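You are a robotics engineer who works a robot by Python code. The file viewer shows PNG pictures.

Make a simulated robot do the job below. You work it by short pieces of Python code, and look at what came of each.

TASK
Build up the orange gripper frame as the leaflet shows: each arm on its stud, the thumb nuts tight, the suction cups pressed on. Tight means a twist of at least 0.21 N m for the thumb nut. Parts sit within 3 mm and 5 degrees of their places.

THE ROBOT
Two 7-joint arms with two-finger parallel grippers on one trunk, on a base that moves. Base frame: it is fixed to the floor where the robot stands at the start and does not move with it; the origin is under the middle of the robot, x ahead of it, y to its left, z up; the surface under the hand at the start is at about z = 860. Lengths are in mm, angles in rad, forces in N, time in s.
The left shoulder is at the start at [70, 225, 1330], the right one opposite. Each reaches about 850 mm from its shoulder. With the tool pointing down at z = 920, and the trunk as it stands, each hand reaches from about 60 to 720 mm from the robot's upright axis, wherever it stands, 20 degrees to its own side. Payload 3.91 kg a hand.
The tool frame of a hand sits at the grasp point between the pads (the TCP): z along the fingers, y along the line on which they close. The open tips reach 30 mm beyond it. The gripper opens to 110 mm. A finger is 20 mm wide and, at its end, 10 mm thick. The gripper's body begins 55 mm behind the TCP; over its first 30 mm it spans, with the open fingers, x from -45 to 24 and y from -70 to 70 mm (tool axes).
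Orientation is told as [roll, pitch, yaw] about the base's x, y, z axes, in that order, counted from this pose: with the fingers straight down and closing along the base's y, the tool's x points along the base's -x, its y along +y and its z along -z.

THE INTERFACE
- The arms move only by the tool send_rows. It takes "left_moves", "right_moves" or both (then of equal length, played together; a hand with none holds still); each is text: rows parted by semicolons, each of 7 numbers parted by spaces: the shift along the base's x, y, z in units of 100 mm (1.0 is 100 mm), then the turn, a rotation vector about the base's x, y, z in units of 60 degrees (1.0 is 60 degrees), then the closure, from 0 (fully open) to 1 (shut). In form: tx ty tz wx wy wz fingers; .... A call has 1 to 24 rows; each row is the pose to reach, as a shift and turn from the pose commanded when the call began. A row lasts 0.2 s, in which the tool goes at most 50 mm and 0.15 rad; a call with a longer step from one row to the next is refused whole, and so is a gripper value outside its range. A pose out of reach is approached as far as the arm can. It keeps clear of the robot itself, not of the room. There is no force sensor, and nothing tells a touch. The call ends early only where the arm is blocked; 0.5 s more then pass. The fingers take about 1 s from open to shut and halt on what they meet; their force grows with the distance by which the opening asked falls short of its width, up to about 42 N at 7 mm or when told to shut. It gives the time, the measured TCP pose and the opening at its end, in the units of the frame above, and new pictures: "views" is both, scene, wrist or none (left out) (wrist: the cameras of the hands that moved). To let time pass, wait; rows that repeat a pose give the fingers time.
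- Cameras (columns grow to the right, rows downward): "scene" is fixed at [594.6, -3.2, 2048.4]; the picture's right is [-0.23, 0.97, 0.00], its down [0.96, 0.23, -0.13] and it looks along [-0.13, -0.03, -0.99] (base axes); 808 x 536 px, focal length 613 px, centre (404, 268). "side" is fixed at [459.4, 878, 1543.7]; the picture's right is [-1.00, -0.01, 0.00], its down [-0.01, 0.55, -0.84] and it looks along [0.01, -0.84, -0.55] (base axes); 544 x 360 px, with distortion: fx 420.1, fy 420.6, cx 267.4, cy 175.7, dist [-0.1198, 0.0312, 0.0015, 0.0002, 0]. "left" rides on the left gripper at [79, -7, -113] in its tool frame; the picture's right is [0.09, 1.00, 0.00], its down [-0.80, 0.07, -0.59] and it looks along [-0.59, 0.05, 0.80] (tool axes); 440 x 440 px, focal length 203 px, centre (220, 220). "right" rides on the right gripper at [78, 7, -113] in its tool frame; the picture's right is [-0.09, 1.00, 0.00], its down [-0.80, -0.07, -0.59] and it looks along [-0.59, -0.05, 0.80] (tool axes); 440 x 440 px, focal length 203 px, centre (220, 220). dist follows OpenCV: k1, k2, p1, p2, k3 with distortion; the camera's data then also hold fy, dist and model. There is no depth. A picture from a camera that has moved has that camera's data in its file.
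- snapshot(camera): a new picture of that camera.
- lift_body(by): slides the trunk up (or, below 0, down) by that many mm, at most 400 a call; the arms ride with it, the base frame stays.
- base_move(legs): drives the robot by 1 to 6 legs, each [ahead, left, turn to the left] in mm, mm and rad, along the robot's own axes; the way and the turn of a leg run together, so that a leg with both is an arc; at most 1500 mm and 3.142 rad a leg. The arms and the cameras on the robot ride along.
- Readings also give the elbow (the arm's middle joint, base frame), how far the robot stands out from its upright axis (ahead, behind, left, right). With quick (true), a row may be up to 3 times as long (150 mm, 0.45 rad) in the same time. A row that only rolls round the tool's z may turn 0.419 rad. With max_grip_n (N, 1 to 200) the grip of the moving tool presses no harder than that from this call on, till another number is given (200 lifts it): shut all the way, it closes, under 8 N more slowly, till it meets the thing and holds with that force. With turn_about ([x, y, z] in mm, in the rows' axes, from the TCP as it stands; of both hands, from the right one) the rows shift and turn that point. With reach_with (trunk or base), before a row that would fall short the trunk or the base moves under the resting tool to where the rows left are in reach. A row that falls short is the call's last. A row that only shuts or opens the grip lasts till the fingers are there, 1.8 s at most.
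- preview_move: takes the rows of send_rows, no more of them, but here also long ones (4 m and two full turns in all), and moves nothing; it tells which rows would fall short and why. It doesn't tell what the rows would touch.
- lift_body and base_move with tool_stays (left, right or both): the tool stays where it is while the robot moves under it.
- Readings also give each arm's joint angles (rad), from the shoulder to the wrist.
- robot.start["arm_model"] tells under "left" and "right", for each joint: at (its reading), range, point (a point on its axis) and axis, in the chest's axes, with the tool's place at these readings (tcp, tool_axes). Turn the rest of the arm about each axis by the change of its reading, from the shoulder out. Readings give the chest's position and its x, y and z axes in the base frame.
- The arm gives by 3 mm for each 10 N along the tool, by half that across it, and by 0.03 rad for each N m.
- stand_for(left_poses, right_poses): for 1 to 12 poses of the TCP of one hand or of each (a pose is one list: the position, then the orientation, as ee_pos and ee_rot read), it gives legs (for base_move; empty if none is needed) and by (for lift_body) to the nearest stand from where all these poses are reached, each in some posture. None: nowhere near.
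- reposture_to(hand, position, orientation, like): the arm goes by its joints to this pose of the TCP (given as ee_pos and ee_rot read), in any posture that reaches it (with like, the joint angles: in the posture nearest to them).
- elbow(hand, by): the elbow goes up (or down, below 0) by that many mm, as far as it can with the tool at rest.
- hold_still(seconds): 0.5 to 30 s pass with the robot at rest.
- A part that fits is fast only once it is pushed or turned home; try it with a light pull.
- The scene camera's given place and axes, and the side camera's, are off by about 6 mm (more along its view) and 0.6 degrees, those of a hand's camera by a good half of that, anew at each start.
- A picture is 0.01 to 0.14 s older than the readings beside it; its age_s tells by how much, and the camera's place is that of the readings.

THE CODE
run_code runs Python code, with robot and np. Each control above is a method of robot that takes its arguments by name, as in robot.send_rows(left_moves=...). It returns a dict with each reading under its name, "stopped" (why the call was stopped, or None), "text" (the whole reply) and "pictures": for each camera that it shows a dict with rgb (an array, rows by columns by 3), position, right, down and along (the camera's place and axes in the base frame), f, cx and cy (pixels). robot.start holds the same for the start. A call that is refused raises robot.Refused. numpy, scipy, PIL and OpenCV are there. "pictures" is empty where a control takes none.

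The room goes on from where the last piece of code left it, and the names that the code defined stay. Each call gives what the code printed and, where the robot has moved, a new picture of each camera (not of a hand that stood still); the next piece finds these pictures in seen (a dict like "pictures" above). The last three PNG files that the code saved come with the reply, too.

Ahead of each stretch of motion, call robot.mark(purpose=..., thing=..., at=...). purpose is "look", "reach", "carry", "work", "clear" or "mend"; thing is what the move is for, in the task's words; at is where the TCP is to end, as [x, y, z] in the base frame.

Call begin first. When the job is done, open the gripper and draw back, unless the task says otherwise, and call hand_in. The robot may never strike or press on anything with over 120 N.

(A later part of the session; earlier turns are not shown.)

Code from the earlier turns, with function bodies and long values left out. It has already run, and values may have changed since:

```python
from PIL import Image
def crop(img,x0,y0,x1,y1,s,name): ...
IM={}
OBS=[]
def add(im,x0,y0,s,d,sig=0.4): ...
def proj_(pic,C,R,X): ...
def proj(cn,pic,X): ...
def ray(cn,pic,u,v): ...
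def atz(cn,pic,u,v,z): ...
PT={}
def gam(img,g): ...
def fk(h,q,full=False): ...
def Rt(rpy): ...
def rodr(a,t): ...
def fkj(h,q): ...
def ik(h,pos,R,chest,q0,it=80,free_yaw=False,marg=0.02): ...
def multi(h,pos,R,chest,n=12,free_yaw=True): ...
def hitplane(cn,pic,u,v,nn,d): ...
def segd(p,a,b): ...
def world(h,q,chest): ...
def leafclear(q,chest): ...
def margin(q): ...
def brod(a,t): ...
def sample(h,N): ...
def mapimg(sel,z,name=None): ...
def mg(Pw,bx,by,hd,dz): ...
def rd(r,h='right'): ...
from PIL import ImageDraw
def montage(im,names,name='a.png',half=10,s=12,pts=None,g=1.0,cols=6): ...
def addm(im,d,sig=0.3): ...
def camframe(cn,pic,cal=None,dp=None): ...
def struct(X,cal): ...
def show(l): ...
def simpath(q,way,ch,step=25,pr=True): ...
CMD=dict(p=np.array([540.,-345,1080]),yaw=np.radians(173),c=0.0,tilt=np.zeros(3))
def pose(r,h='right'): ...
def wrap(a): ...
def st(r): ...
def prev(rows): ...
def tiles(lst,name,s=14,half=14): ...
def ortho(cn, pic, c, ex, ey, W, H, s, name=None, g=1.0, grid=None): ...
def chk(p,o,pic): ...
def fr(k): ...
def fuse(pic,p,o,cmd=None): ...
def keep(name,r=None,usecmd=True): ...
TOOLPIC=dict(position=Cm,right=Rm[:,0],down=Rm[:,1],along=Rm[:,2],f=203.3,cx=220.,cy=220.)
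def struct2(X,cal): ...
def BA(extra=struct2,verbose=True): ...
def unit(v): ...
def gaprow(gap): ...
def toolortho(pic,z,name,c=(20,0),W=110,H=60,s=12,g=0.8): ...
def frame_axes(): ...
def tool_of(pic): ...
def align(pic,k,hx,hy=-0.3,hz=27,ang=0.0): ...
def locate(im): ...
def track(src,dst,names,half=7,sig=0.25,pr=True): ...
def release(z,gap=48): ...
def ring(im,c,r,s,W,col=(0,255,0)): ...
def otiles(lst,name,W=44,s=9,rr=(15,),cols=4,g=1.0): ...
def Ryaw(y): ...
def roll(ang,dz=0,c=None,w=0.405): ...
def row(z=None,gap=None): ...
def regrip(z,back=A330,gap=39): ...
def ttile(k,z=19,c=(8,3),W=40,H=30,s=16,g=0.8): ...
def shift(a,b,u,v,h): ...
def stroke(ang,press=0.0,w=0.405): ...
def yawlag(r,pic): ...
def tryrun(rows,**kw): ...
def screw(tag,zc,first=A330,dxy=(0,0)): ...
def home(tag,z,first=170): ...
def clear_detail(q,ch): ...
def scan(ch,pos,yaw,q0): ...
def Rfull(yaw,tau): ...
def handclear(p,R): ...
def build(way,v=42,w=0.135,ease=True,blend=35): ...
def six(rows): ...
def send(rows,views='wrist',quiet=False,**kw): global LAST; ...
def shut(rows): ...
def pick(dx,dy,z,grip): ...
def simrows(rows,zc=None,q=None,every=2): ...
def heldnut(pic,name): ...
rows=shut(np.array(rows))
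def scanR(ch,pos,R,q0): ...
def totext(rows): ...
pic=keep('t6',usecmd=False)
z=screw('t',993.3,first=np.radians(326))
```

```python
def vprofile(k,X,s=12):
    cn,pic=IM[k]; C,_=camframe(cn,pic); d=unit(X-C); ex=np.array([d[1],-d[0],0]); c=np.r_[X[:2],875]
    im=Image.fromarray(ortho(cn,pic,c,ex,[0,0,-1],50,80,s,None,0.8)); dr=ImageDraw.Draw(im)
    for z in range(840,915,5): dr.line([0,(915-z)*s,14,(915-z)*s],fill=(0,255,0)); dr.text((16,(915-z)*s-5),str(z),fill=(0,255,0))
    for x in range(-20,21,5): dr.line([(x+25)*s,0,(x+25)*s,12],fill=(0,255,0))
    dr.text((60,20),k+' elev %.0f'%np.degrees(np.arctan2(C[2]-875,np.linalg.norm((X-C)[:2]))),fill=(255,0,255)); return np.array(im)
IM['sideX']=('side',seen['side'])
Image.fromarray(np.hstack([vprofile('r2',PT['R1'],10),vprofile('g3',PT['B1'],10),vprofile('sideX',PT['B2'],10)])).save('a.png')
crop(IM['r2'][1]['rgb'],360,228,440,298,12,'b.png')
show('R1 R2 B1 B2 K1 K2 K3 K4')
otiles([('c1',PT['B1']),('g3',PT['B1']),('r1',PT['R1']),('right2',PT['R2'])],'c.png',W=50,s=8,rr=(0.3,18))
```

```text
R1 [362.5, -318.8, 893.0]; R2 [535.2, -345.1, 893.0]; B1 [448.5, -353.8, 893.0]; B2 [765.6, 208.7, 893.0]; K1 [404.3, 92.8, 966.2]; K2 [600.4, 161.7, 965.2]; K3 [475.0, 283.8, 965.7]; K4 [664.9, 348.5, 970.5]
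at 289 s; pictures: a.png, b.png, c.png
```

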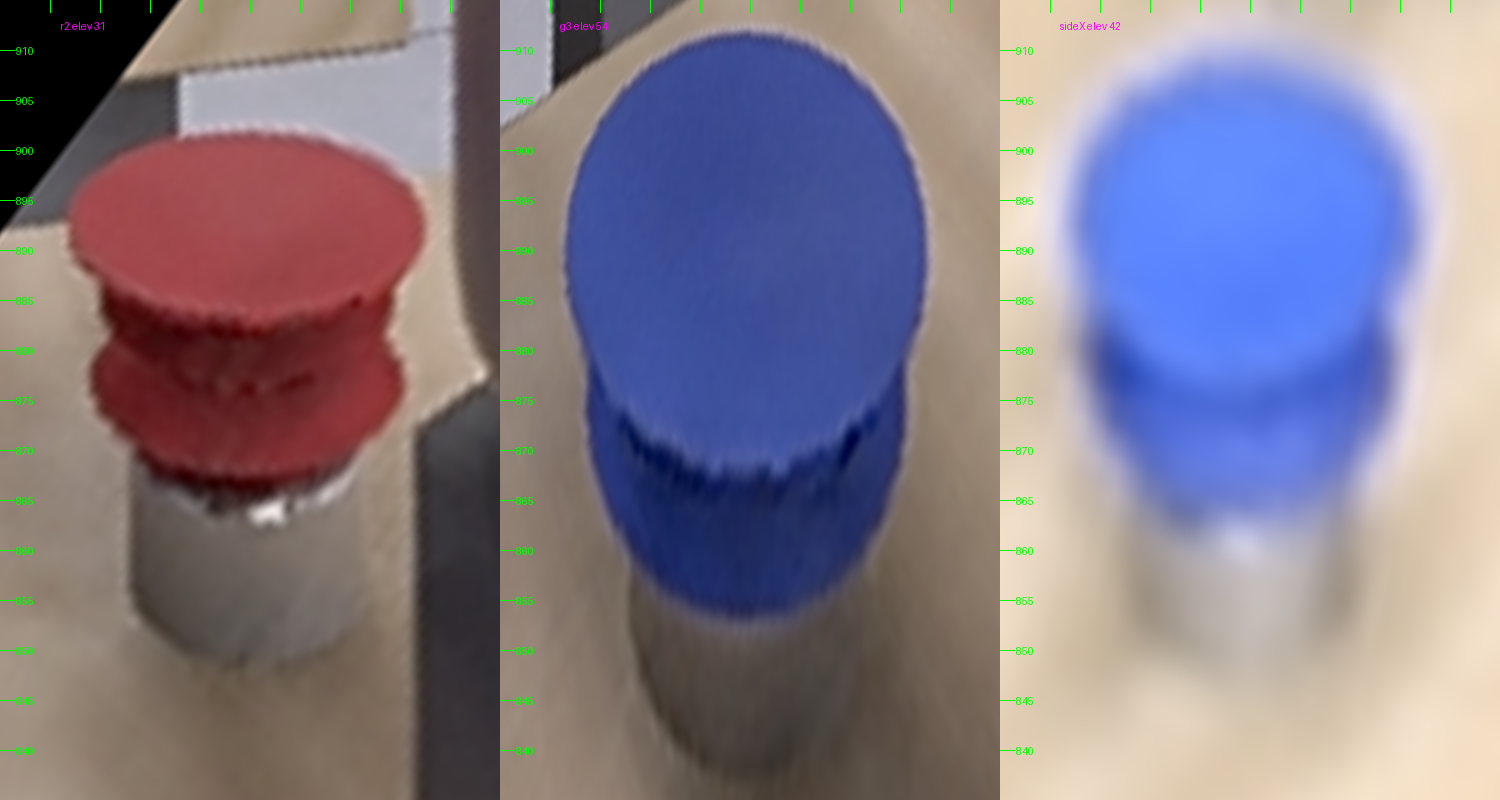

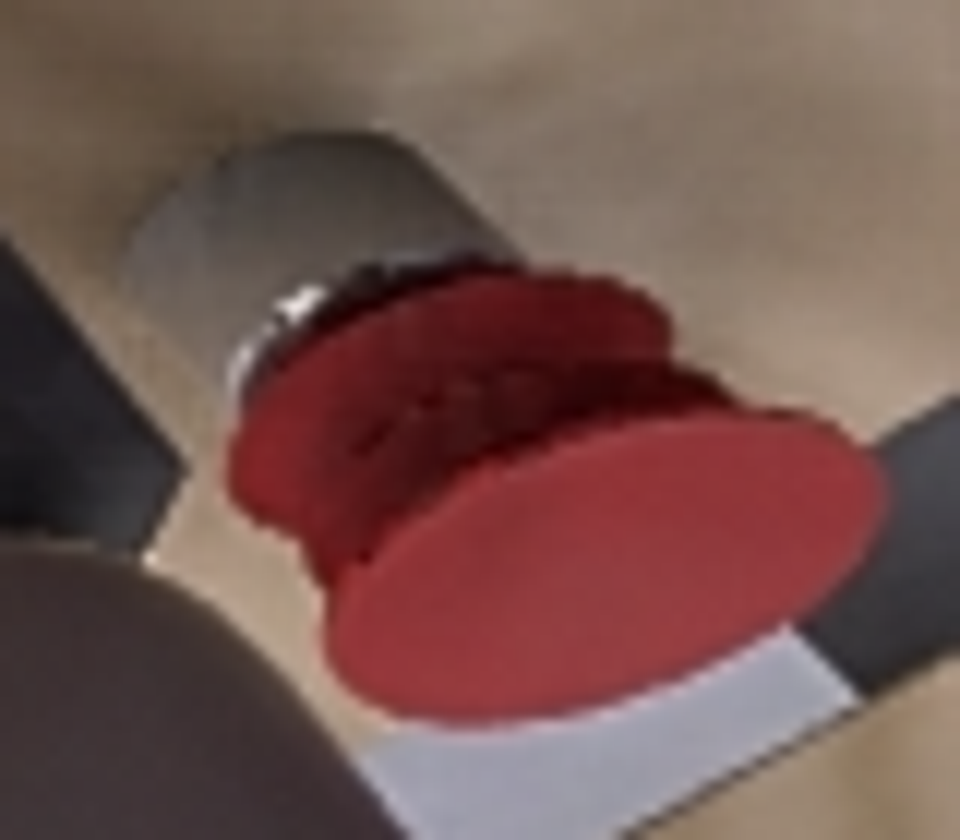

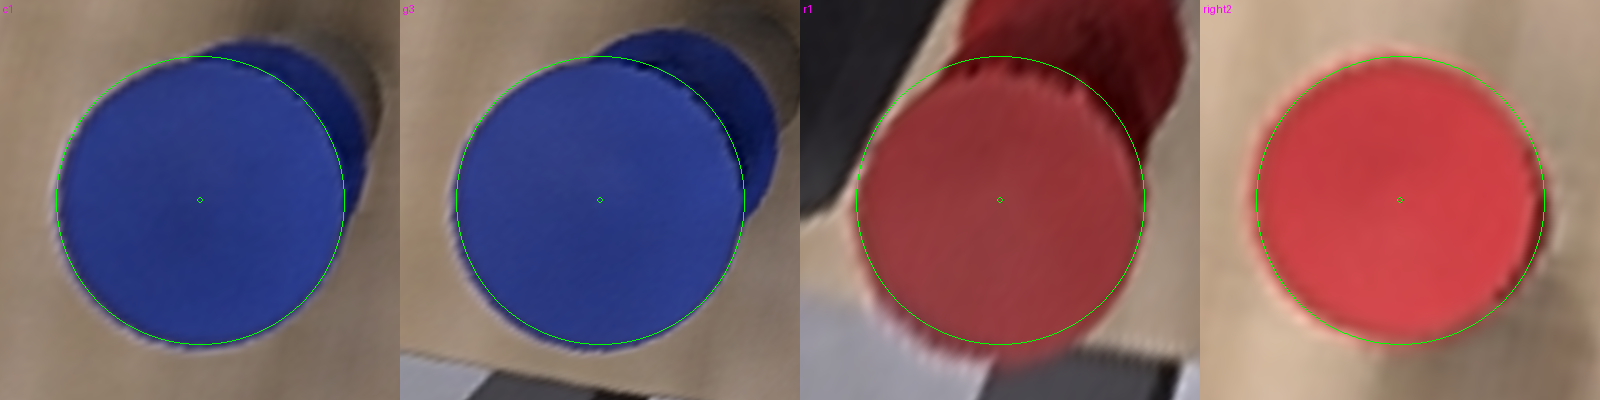

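```python
robot.mark(purpose='clear',thing='thumb nut',at=[CMD['p'][0],CMD['p'][1],1018])
r=send([row(gap=56)]); pic=keep('u0',usecmd=False); print(pic['raw'],np.degrees(CMD['yaw']))
CMD['p']=CMD['p']+[0.7,0,1.2]; p=CMD['p'].copy()
PT['B1']=PT['B1']+[-0.3,-0.3,0]; g=PT['B1']; yC=np.radians(170)
robot.mark(purpose='reach',thing='blue suction cup',at=[g[0],g[1],895])
rows=build([(p[0],p[1],1018),(520,-130,1005),(g[0]+10,g[1]+25,960),(g[0],g[1],940,yC)],blend=18,v=46)
r=tryrun(rows); pic=keep('u1'); print(pic['raw'])
def cuptile(pic,z,name,s=14,rr=(18,)):
    im=Image.fromarray(toolortho(pic,z,name,c=(0,0),W=70,H=70,s=s))
    for r_ in rr+(0.3,): ring(im,(0,0),r_,s,70)
    im.save(name)
cuptile(pic,pic['pT'][2]-893,'a.png')
```

```text
t 290.4 pos [512.8  77.6 989.1] err [0.5 2.6 1.8] rot [0.001, -0.001, 2.916] yawerr 0.001 gap 55.8 q [ 0.77  1.27 -1.14  2.08 -1.37 -0.36  0.42] chest z 1382.7
[array([512.8,  77.6, 989.1]), array([512.44,  78.06, 988.35])] 166.99999999999994
12 every row is in reach
t 293.2 pos [ 448.7 -352.   939.5] err [ 0.5  2.1 -0.5] rot [0.005, 0.001, 2.966] yawerr -0.001 gap 55.8 q [ 0.43  1.99 -2.35  2.08  0.29 -0.12 -0.68] chest z 1386.1
[array([ 448.7, -352. ,  939.5]), array([ 449.6 , -351.67,  940.56]), array([ 448.16, -354.11,  940.  ])]
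at 293 s; pictures: scene, right, side, a.png
```

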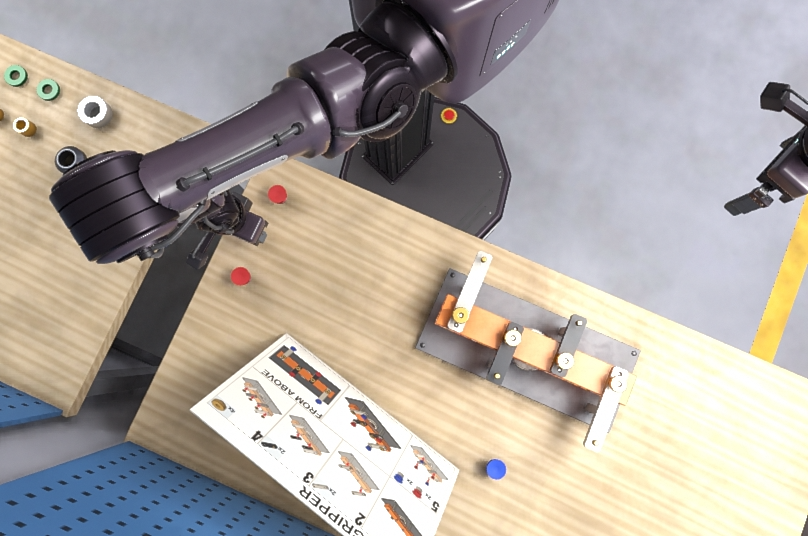

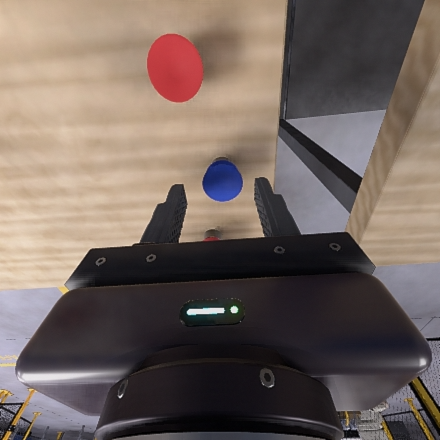

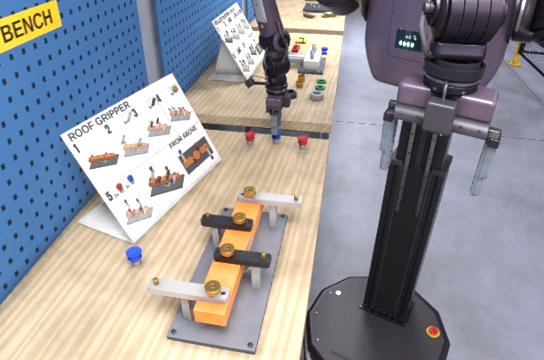

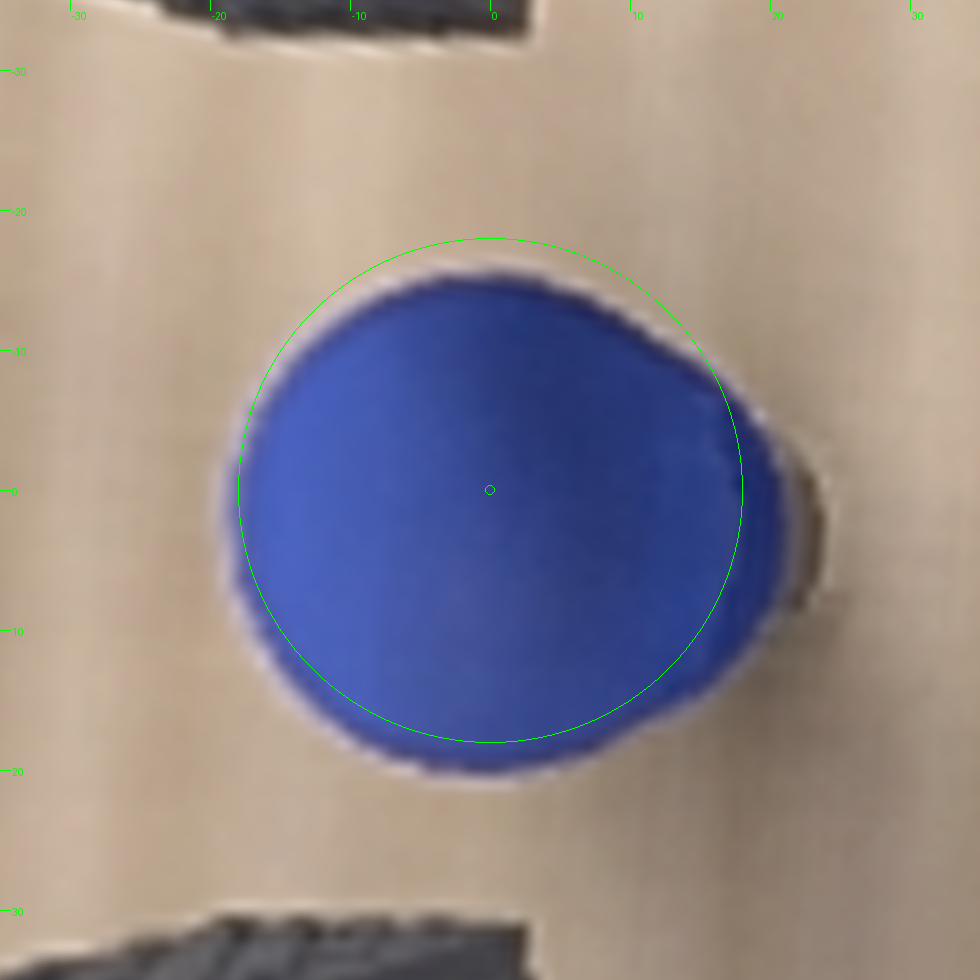

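```python
CMD['p']=CMD['p']+[0.7,2.2,0]
r=pick(-0.5,2.4,896,40); pic=keep('u2'); print(pic['raw'])
cuptile(pic,pic['pT'][2]-893,'a.png'); print(pic['pT'])
```

```text
5 every row is in reach
t 295.8 pos [ 445.6 -354.4  898.4] err [-2.4 -0.2  2.4] rot [-0.002, -0.001, 2.965] yawerr -0.002 gap 34.4 q [ 0.26  1.76 -2.28  1.96  0.44 -0.17 -0.56] chest z 1382.8
[array([ 445.6, -354.4,  898.4]), array([ 446.17, -353.46,  897.01]), array([ 447.95, -354.18,  896.  ])]
[ 446.58 -354.01  897.14]
at 296 s; pictures: scene, right, side, a.png
```

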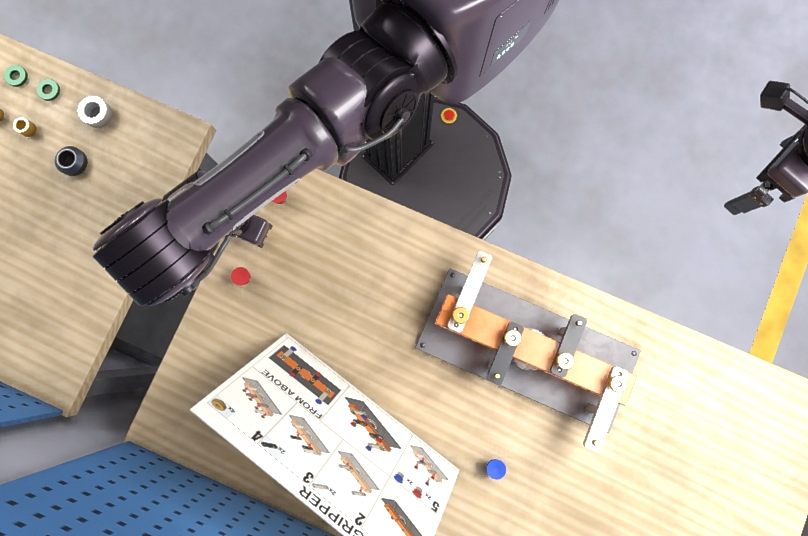

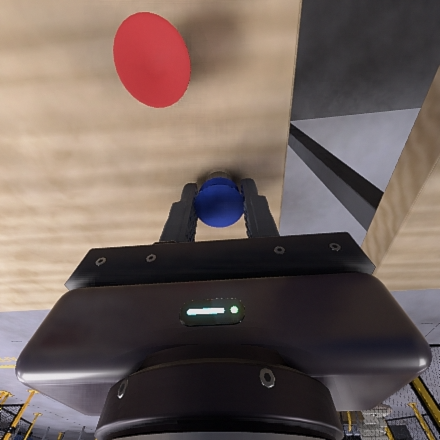

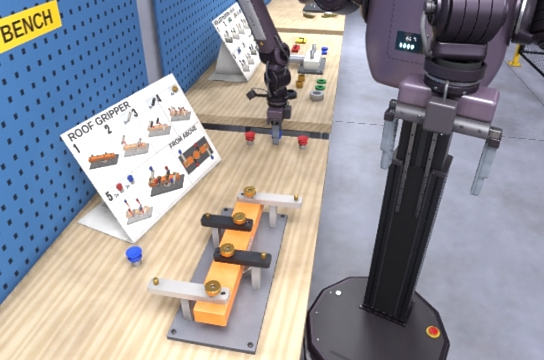

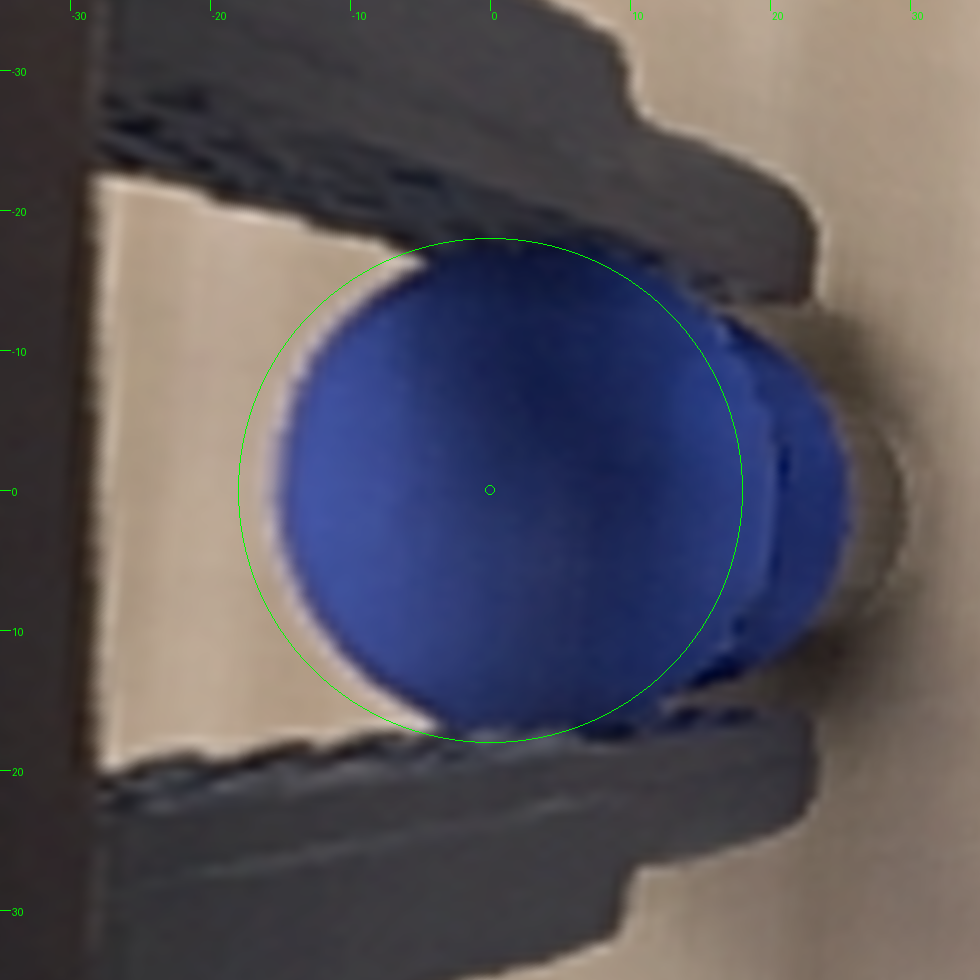

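```python
otiles([(k,PT[n_]) for k,n_ in (('sideX','K1'),)],'c.png')
IM['sceneX']=('scene',seen['scene'])
otiles([('sceneX',np.r_[PT[n_][:2],965.7]) for n_ in ('K1','K2','K3','K4')],'c.png',W=50,s=7,rr=(0.3,5))
coff=np.array([2.4,0,0]); t=PT['K1']-Ryaw(CMD['yaw'])@coff; p=CMD['p'].copy()
robot.mark(purpose='carry',thing='blue suction cup',at=[t[0],t[1],995])
rows=build([(p[0],p[1],960),(520,-200,1000),(500,0,1040),(t[0],t[1],1043)],blend=50,v=44)
r=tryrun(rows); pic=keep('u3',usecmd=False); print(pic['raw'])
cuptile(pic,4.7,'a.png'); cuptile(pic,pic['pT'][2]-965.7,'b.png',rr=(5,))
```

```text
15 every row is in reach
t 300.4 pos [ 401.   94. 1044.] err [-0.9  0.8  1. ] rot [0.002, 0.0, 2.963] yawerr -0.004 gap 34.4 q [ 1.35  1.03 -1.67  2.35 -1.44 -0.28  0.96] chest z 1386.7
[array([ 401.,   94., 1044.]), array([ 401.18,   94.09, 1043.53])]
at 300 s; pictures: scene, right, side, c.png, a.png, b.png
```

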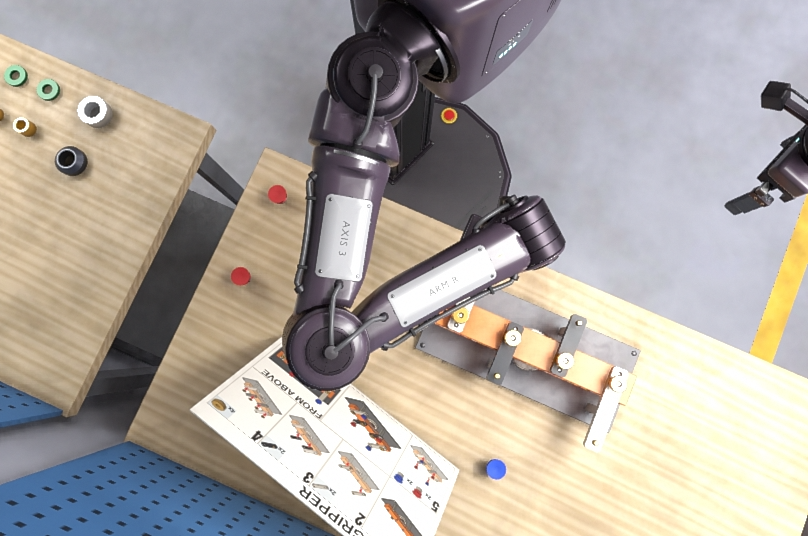

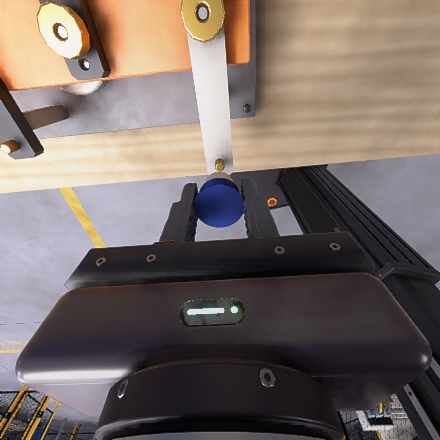

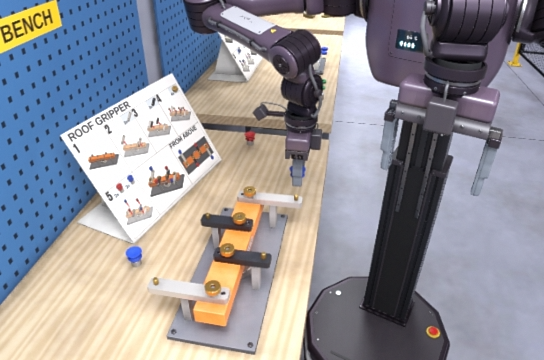

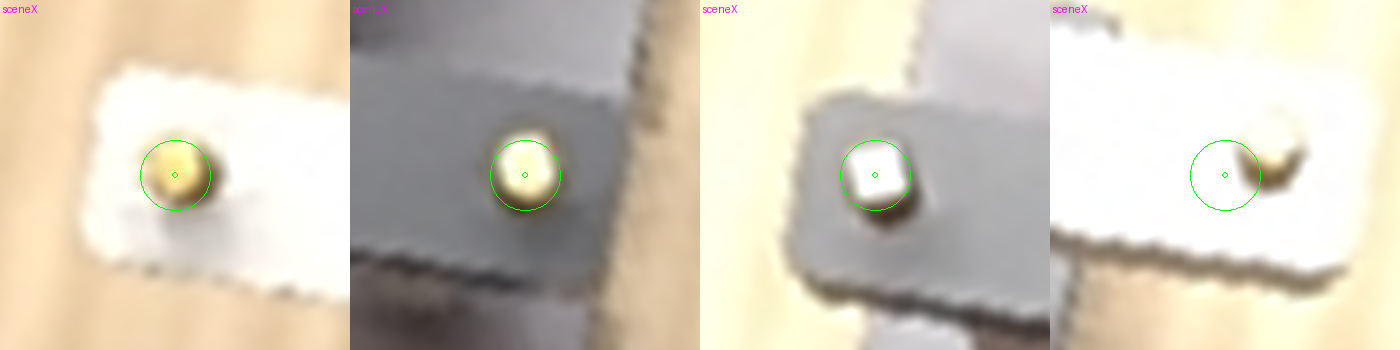

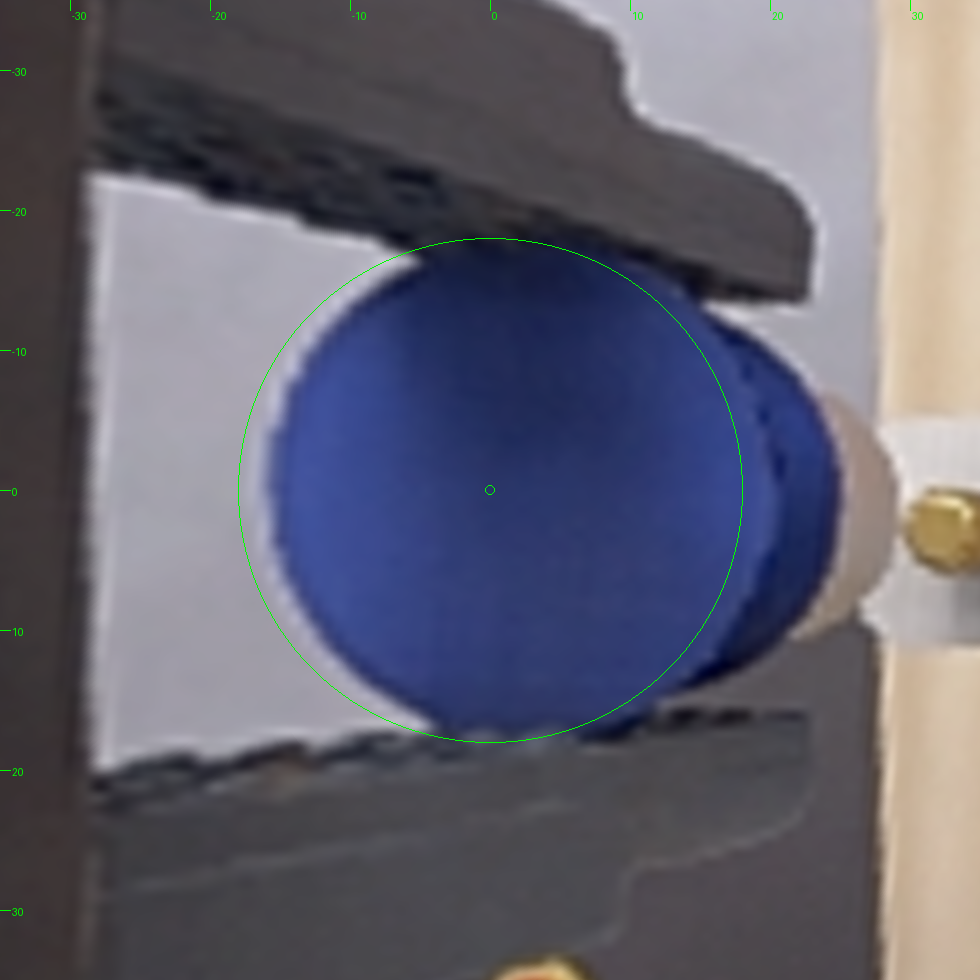

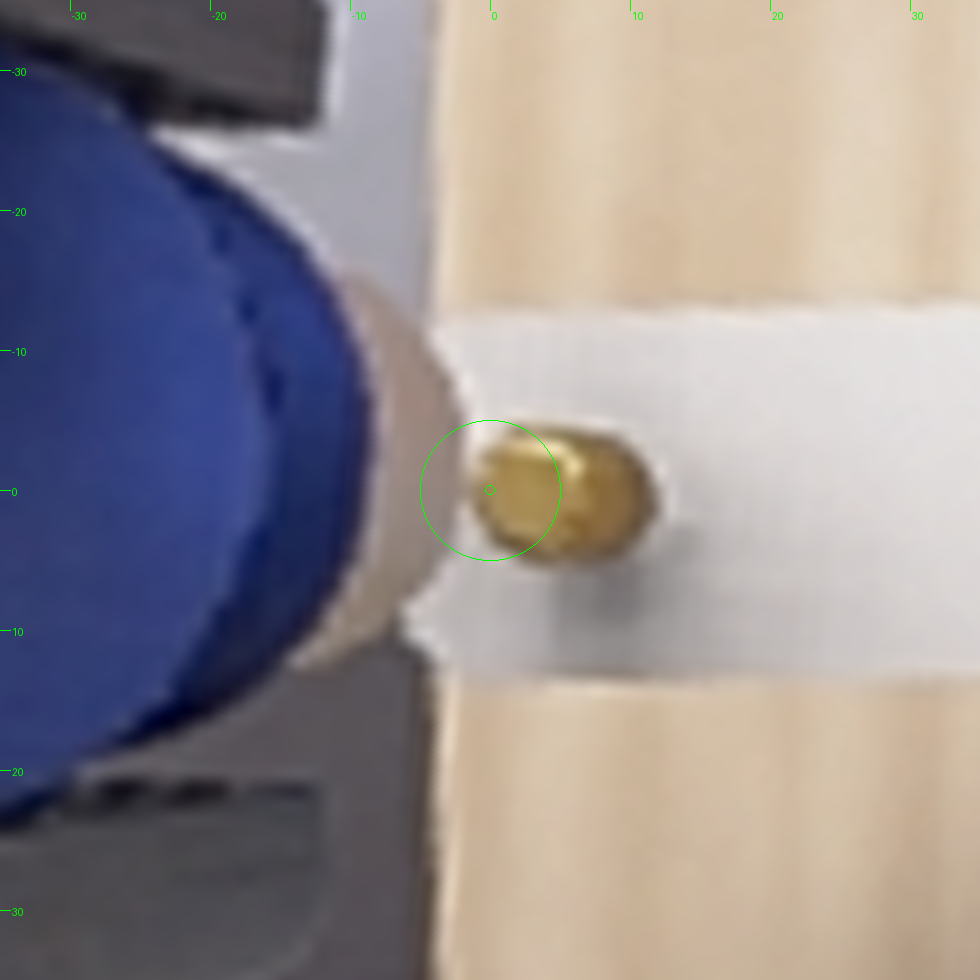

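```python
montage('u3','S1 S2 b1 O1 H2 K3'.split(),'a.png',half=20,s=7,cols=6)
Xb=np.array([3.2,0.15,pic['pT'][2]-965.7]); uv=proj('right',TOOLPIC,Xb)[0]; OBS.append(('u3','K1n',uv[0],uv[1],0.25))
d=Ryaw(CMD['yaw'])@np.array([0.9,0.25,0]); p=CMD['p']+[d[0],d[1],0]
r=send(build([(p[0],p[1],1009.5)],v=20)); pic=keep('u4',usecmd=False); print(pic['raw'])
montage('u4','S1 S2 b1 O1 H2 K3'.split(),'b.png',half=20,s=7,cols=6)
toolortho(pic,pic['pT'][2]-953.7,'c.png',c=(30,0),W=110,H=50,s=12);
```

```text
t 301.6 pos [ 400.1   92.4 1011.3] err [-2.7 -0.4  1.8] rot [0.001, 0.0, 2.965] yawerr -0.002 gap 34.4 q [ 1.42  1.01 -1.87  2.3  -1.29 -0.34  0.91] chest z 1383.5
[array([ 400.1,   92.4, 1011.3]), array([ 401.63,   92.49, 1010.49])]
at 302 s; pictures: scene, right, side, a.png, b.png, c.png
```

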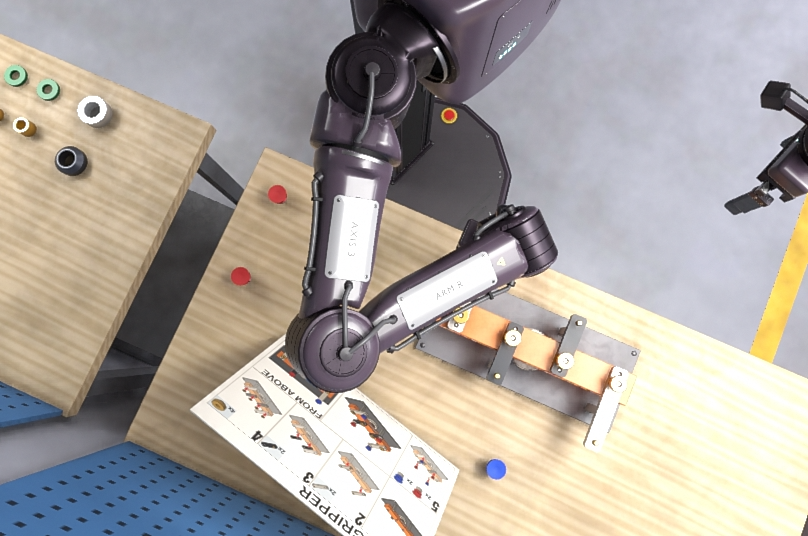

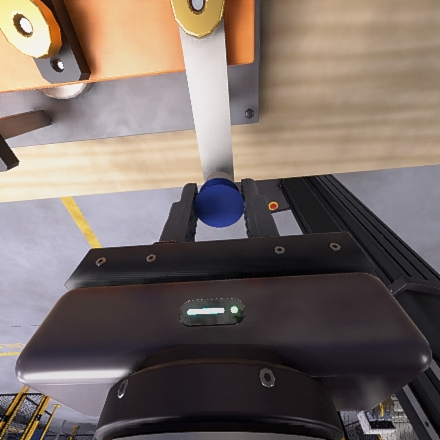

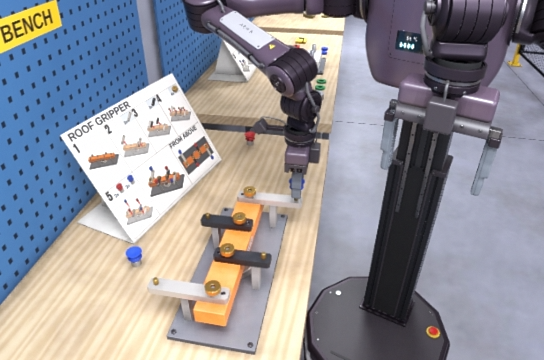

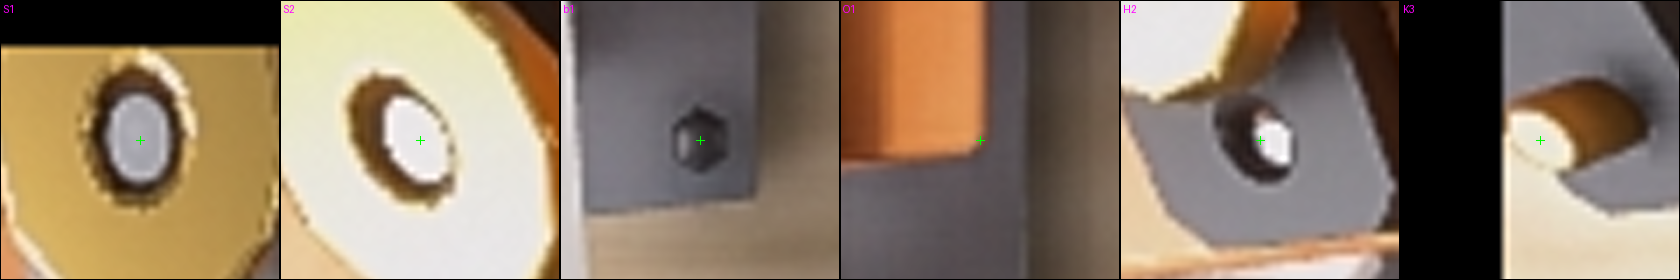

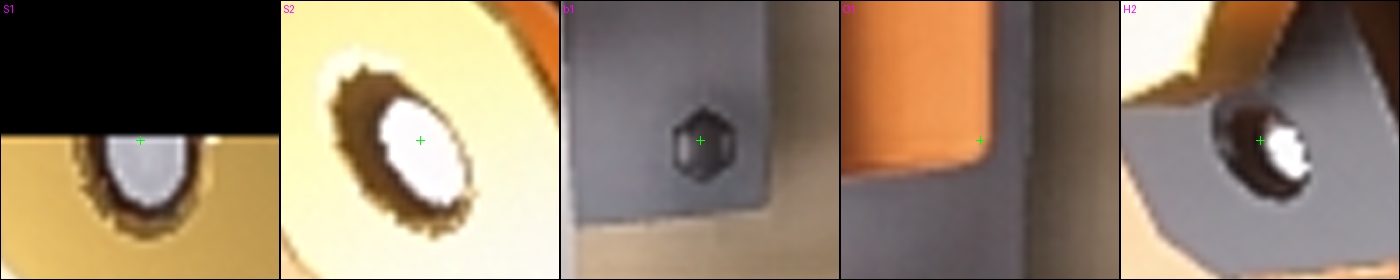

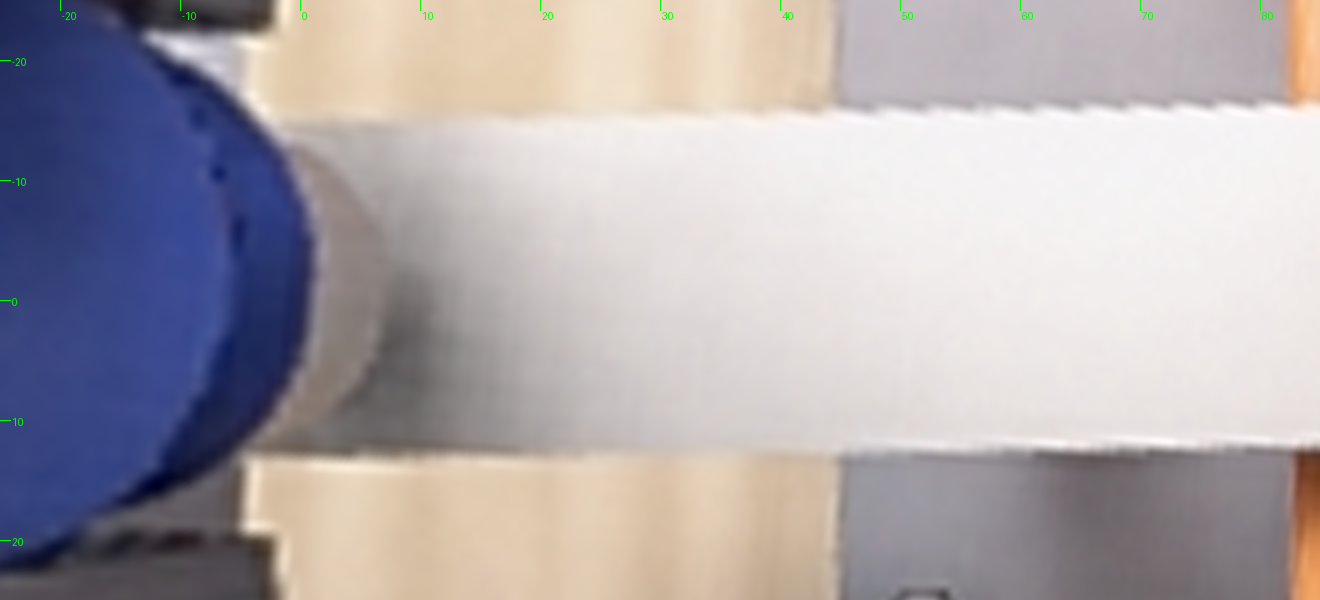

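```python
addm('u3',dict(S1=(139,138),S2=(417,137),b1=(700,140),O1=(982,151),K3=(1539,141)),0.25)
addm('u4',dict(S2=(425,151),b1=(704,145),O1=(991,160)),0.25)
OBS[:]=[o for o in OBS if o[1]!='K1n']
locate('u3'); Kn=atz(*IM['u3'],uv[0],uv[1],965.7); print('barb',Kn,tool_of(IM['u3'][1])[0])
locate('u4')
def cupoff(pic,K,cx=2.3,cy=-0.1,cz=41.3):
    pT,RT=tool_of(pic); d=K-(pT+RT@np.array([cx,cy,cz])); print('tool',pT,'vs cmd',pT-CMD['p'],'to barb',d,'in tool',RT.T@d); return d
d=cupoff(pic,Kn)
```

```text
dp [ 0.03 -0.25  0.32] [-0.02 -0.01 -0.42] rms 0.52 [('O1', [-0.2, -1.6])]
barb [404.31  93.17 965.7 ] [ 401.09   94.02 1043.37]
dp [-0.82 -1.45  0.3 ] [-0.03  0.73 -0.95] rms 0.53 [('O1', [-0.4, -1.1])]
tool [ 402.01   92.88 1009.8 ] vs cmd [-0.79  0.03  0.3 ] to barb [ 0.02  0.62 -2.8 ] in tool [-0.08 -0.62  2.8 ]
at 302 s; pictures: none, as the robot has not moved
```

```python
robot.mark(purpose='work',thing='blue suction cup',at=[CMD['p'][0],CMD['p'][1],995])
p=CMD['p']+[d[0],d[1],0]; y=CMD['yaw']
def cupstate(tag,src=None,marks=(),z=4.7):
    pic=keep(tag,usecmd=False); print('  raw z',[round(a[2],1) for a in pic['raw']],'cmd',CMD['p'][2].round(1))
    if src:
        track(src,tag,marks,pr=False); locate(tag); print('  visual',tool_of(pic)[0])
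    return ttile(tag,z=z,c=(5,0),W=60,H=44,s=8)
r=send([[p[0],p[1],z,y,1] for z in (1008.3,1006.5,1004,1001.5,999)]); T=[cupstate('u5','u4',['S2','b1','O1'])]
if np.mean([a[2] for a in IM['u5'][1]['raw']])<1004:
    r=send([[p[0],p[1],z,y,1] for z in (996.5,994,992)]); T.append(cupstate('u6','u4',['S2','b1','O1']))
Image.fromarray(np.hstack([ttile('u4',z=4.7,c=(5,0),W=60,H=44,s=8)]+T)).save('a.png')
```

```text
t 303.1 pos [401.5  93.1 999.8] err [-1.3 -0.4  0.8] rot [0.002, -0.002, 2.963] yawerr -0.004 gap 34.4 q [ 1.4   1.   -1.88  2.27 -1.27 -0.36  0.88] chest z 1383.7
  raw z [np.float64(999.8), np.float64(999.8)] cmd 999.0
dp [-0.75 -0.28 -0.66] [-0.24  0.06 -0.22] rms 0.35 [('b1', [0.2, 0.5])]
  visual [ 402.62   93.89 1000.19]
t 303.9 pos [402.2  91.8 996.5] err [-0.6 -1.7  4.5] rot [0.008, -0.001, 2.965] yawerr -0.002 gap 34.4 q [ 1.39  0.99 -1.89  2.25 -1.26 -0.37  0.87] chest z 1384.3
  raw z [np.float64(996.5), np.float64(994.8)] cmd 992.0
dp [-1.49 -0.08 -0.5 ] [-0.52 -0.19 -0.32] rms 0.42 [('b1', [0.2, 0.7])]
  visual [402.55  93.62 996.04]
at 304 s; pictures: scene, right, side, a.png
```

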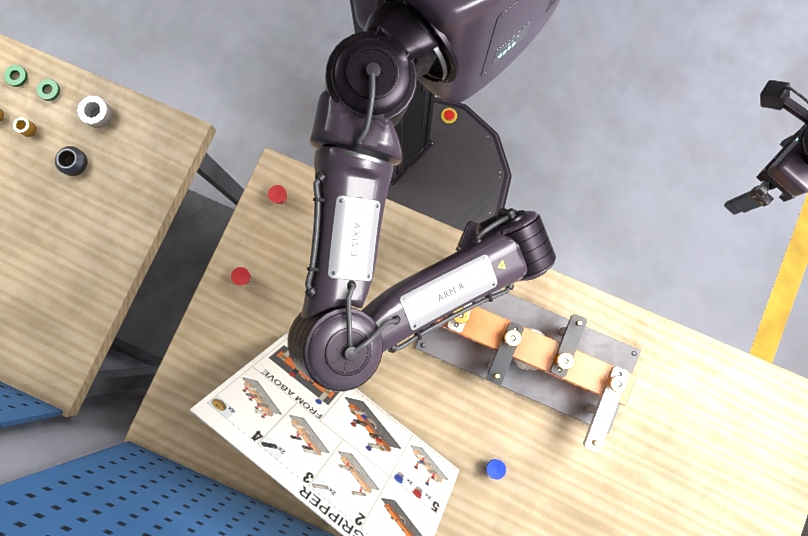

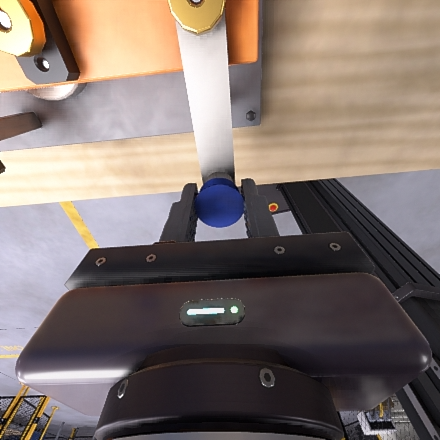

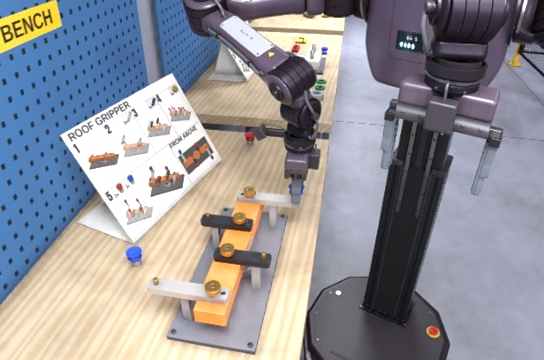

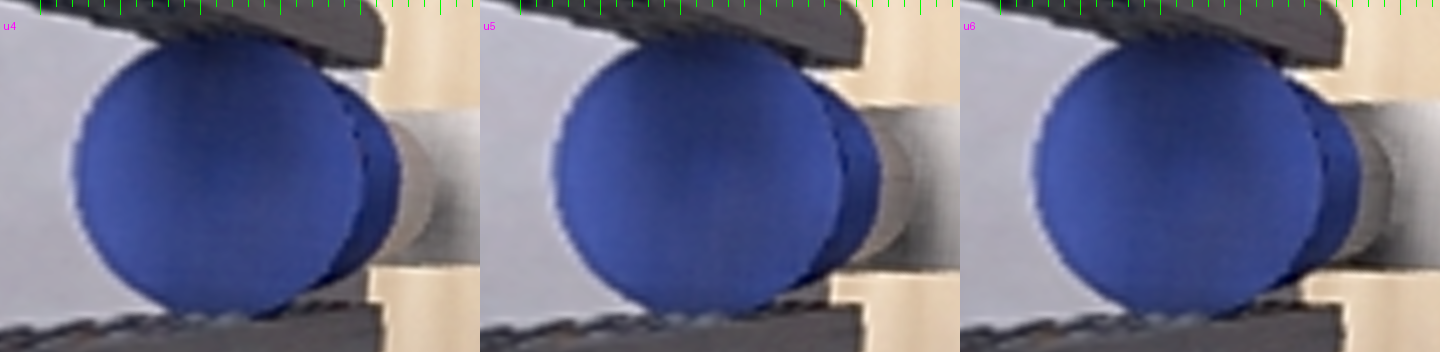

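```python
import inspect
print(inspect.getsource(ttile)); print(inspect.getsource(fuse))
robot.mark(purpose='work',thing='blue suction cup: press home on the grey arm',at=[403,93,995])
r=send([row(988),row(985),row(985)])
t=cupstate('u7','u4',('S2','b1','O1'))
print(type(t))
try:
    Image.fromarray(t).save('a.png')
except Exception as e:
    t.save('a.png')
```

```text
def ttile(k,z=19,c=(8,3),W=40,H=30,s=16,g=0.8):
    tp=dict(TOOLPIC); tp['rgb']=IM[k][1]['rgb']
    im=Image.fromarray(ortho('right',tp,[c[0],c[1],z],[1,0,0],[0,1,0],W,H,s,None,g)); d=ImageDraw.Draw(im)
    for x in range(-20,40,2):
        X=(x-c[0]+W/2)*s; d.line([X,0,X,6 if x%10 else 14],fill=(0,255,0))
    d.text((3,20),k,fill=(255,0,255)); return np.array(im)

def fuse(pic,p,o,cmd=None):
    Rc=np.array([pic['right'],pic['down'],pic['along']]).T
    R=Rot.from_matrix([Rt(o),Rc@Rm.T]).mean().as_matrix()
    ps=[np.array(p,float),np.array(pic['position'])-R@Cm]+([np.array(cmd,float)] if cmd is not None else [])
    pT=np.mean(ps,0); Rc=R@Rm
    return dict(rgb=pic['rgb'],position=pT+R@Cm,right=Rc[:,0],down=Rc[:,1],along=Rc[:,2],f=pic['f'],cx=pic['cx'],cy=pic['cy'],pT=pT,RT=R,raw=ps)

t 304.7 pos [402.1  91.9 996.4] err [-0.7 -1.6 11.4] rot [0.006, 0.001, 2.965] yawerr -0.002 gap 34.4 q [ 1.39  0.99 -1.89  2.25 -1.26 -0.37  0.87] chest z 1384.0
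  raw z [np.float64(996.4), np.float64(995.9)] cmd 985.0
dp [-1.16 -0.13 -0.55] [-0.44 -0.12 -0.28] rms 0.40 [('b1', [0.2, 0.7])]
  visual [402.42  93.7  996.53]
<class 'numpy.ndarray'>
at 305 s; pictures: scene, side, a.png
```

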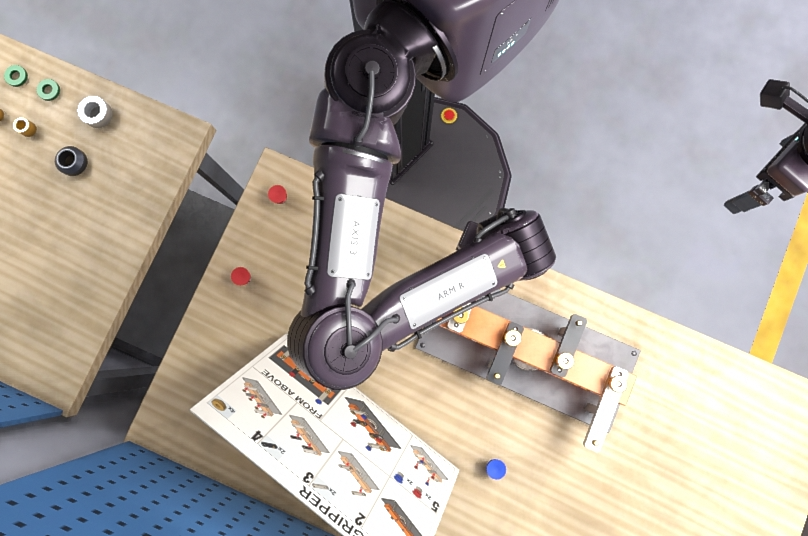

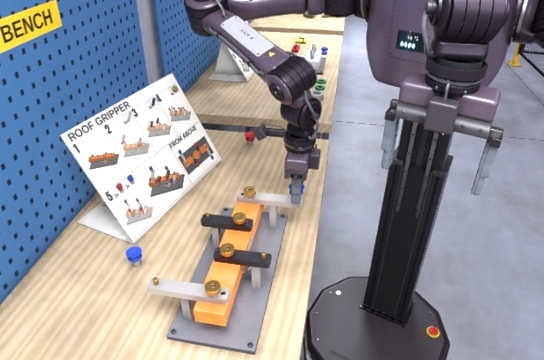

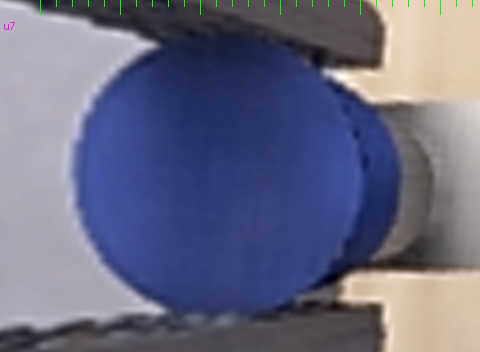

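```python
robot.mark(purpose='work',thing='blue suction cup: light pull to check the fit',at=[403,93,999])
r=send([row(994),row(999.5),row(999.5)])
t2=cupstate('u8','u7',('S2','b1','O1'))
Image.fromarray(np.vstack([t,t2])).save('a.png')
Image.fromarray(np.hstack([IM['u7'][1]['rgb'],IM['u8'][1]['rgb']])).resize((1760,880),Image.LANCZOS).save('b.png')
```

```text
t 305.6 pos [ 401.8   92.8 1000.9] err [-1.  -0.7  1.4] rot [0.0, -0.003, 2.965] yawerr -0.002 gap 34.4 q [ 1.39  1.   -1.88  2.27 -1.27 -0.36  0.88] chest z 1384.7
  raw z [np.float64(1000.9), np.float64(1000.2)] cmd 999.5
dp [-0.74 -0.25 -0.53] [-0.21  0.05 -0.22] rms 0.29 []
  visual [ 402.73   93.76 1000.85]
at 306 s; pictures: scene, right, side, a.png, b.png
```

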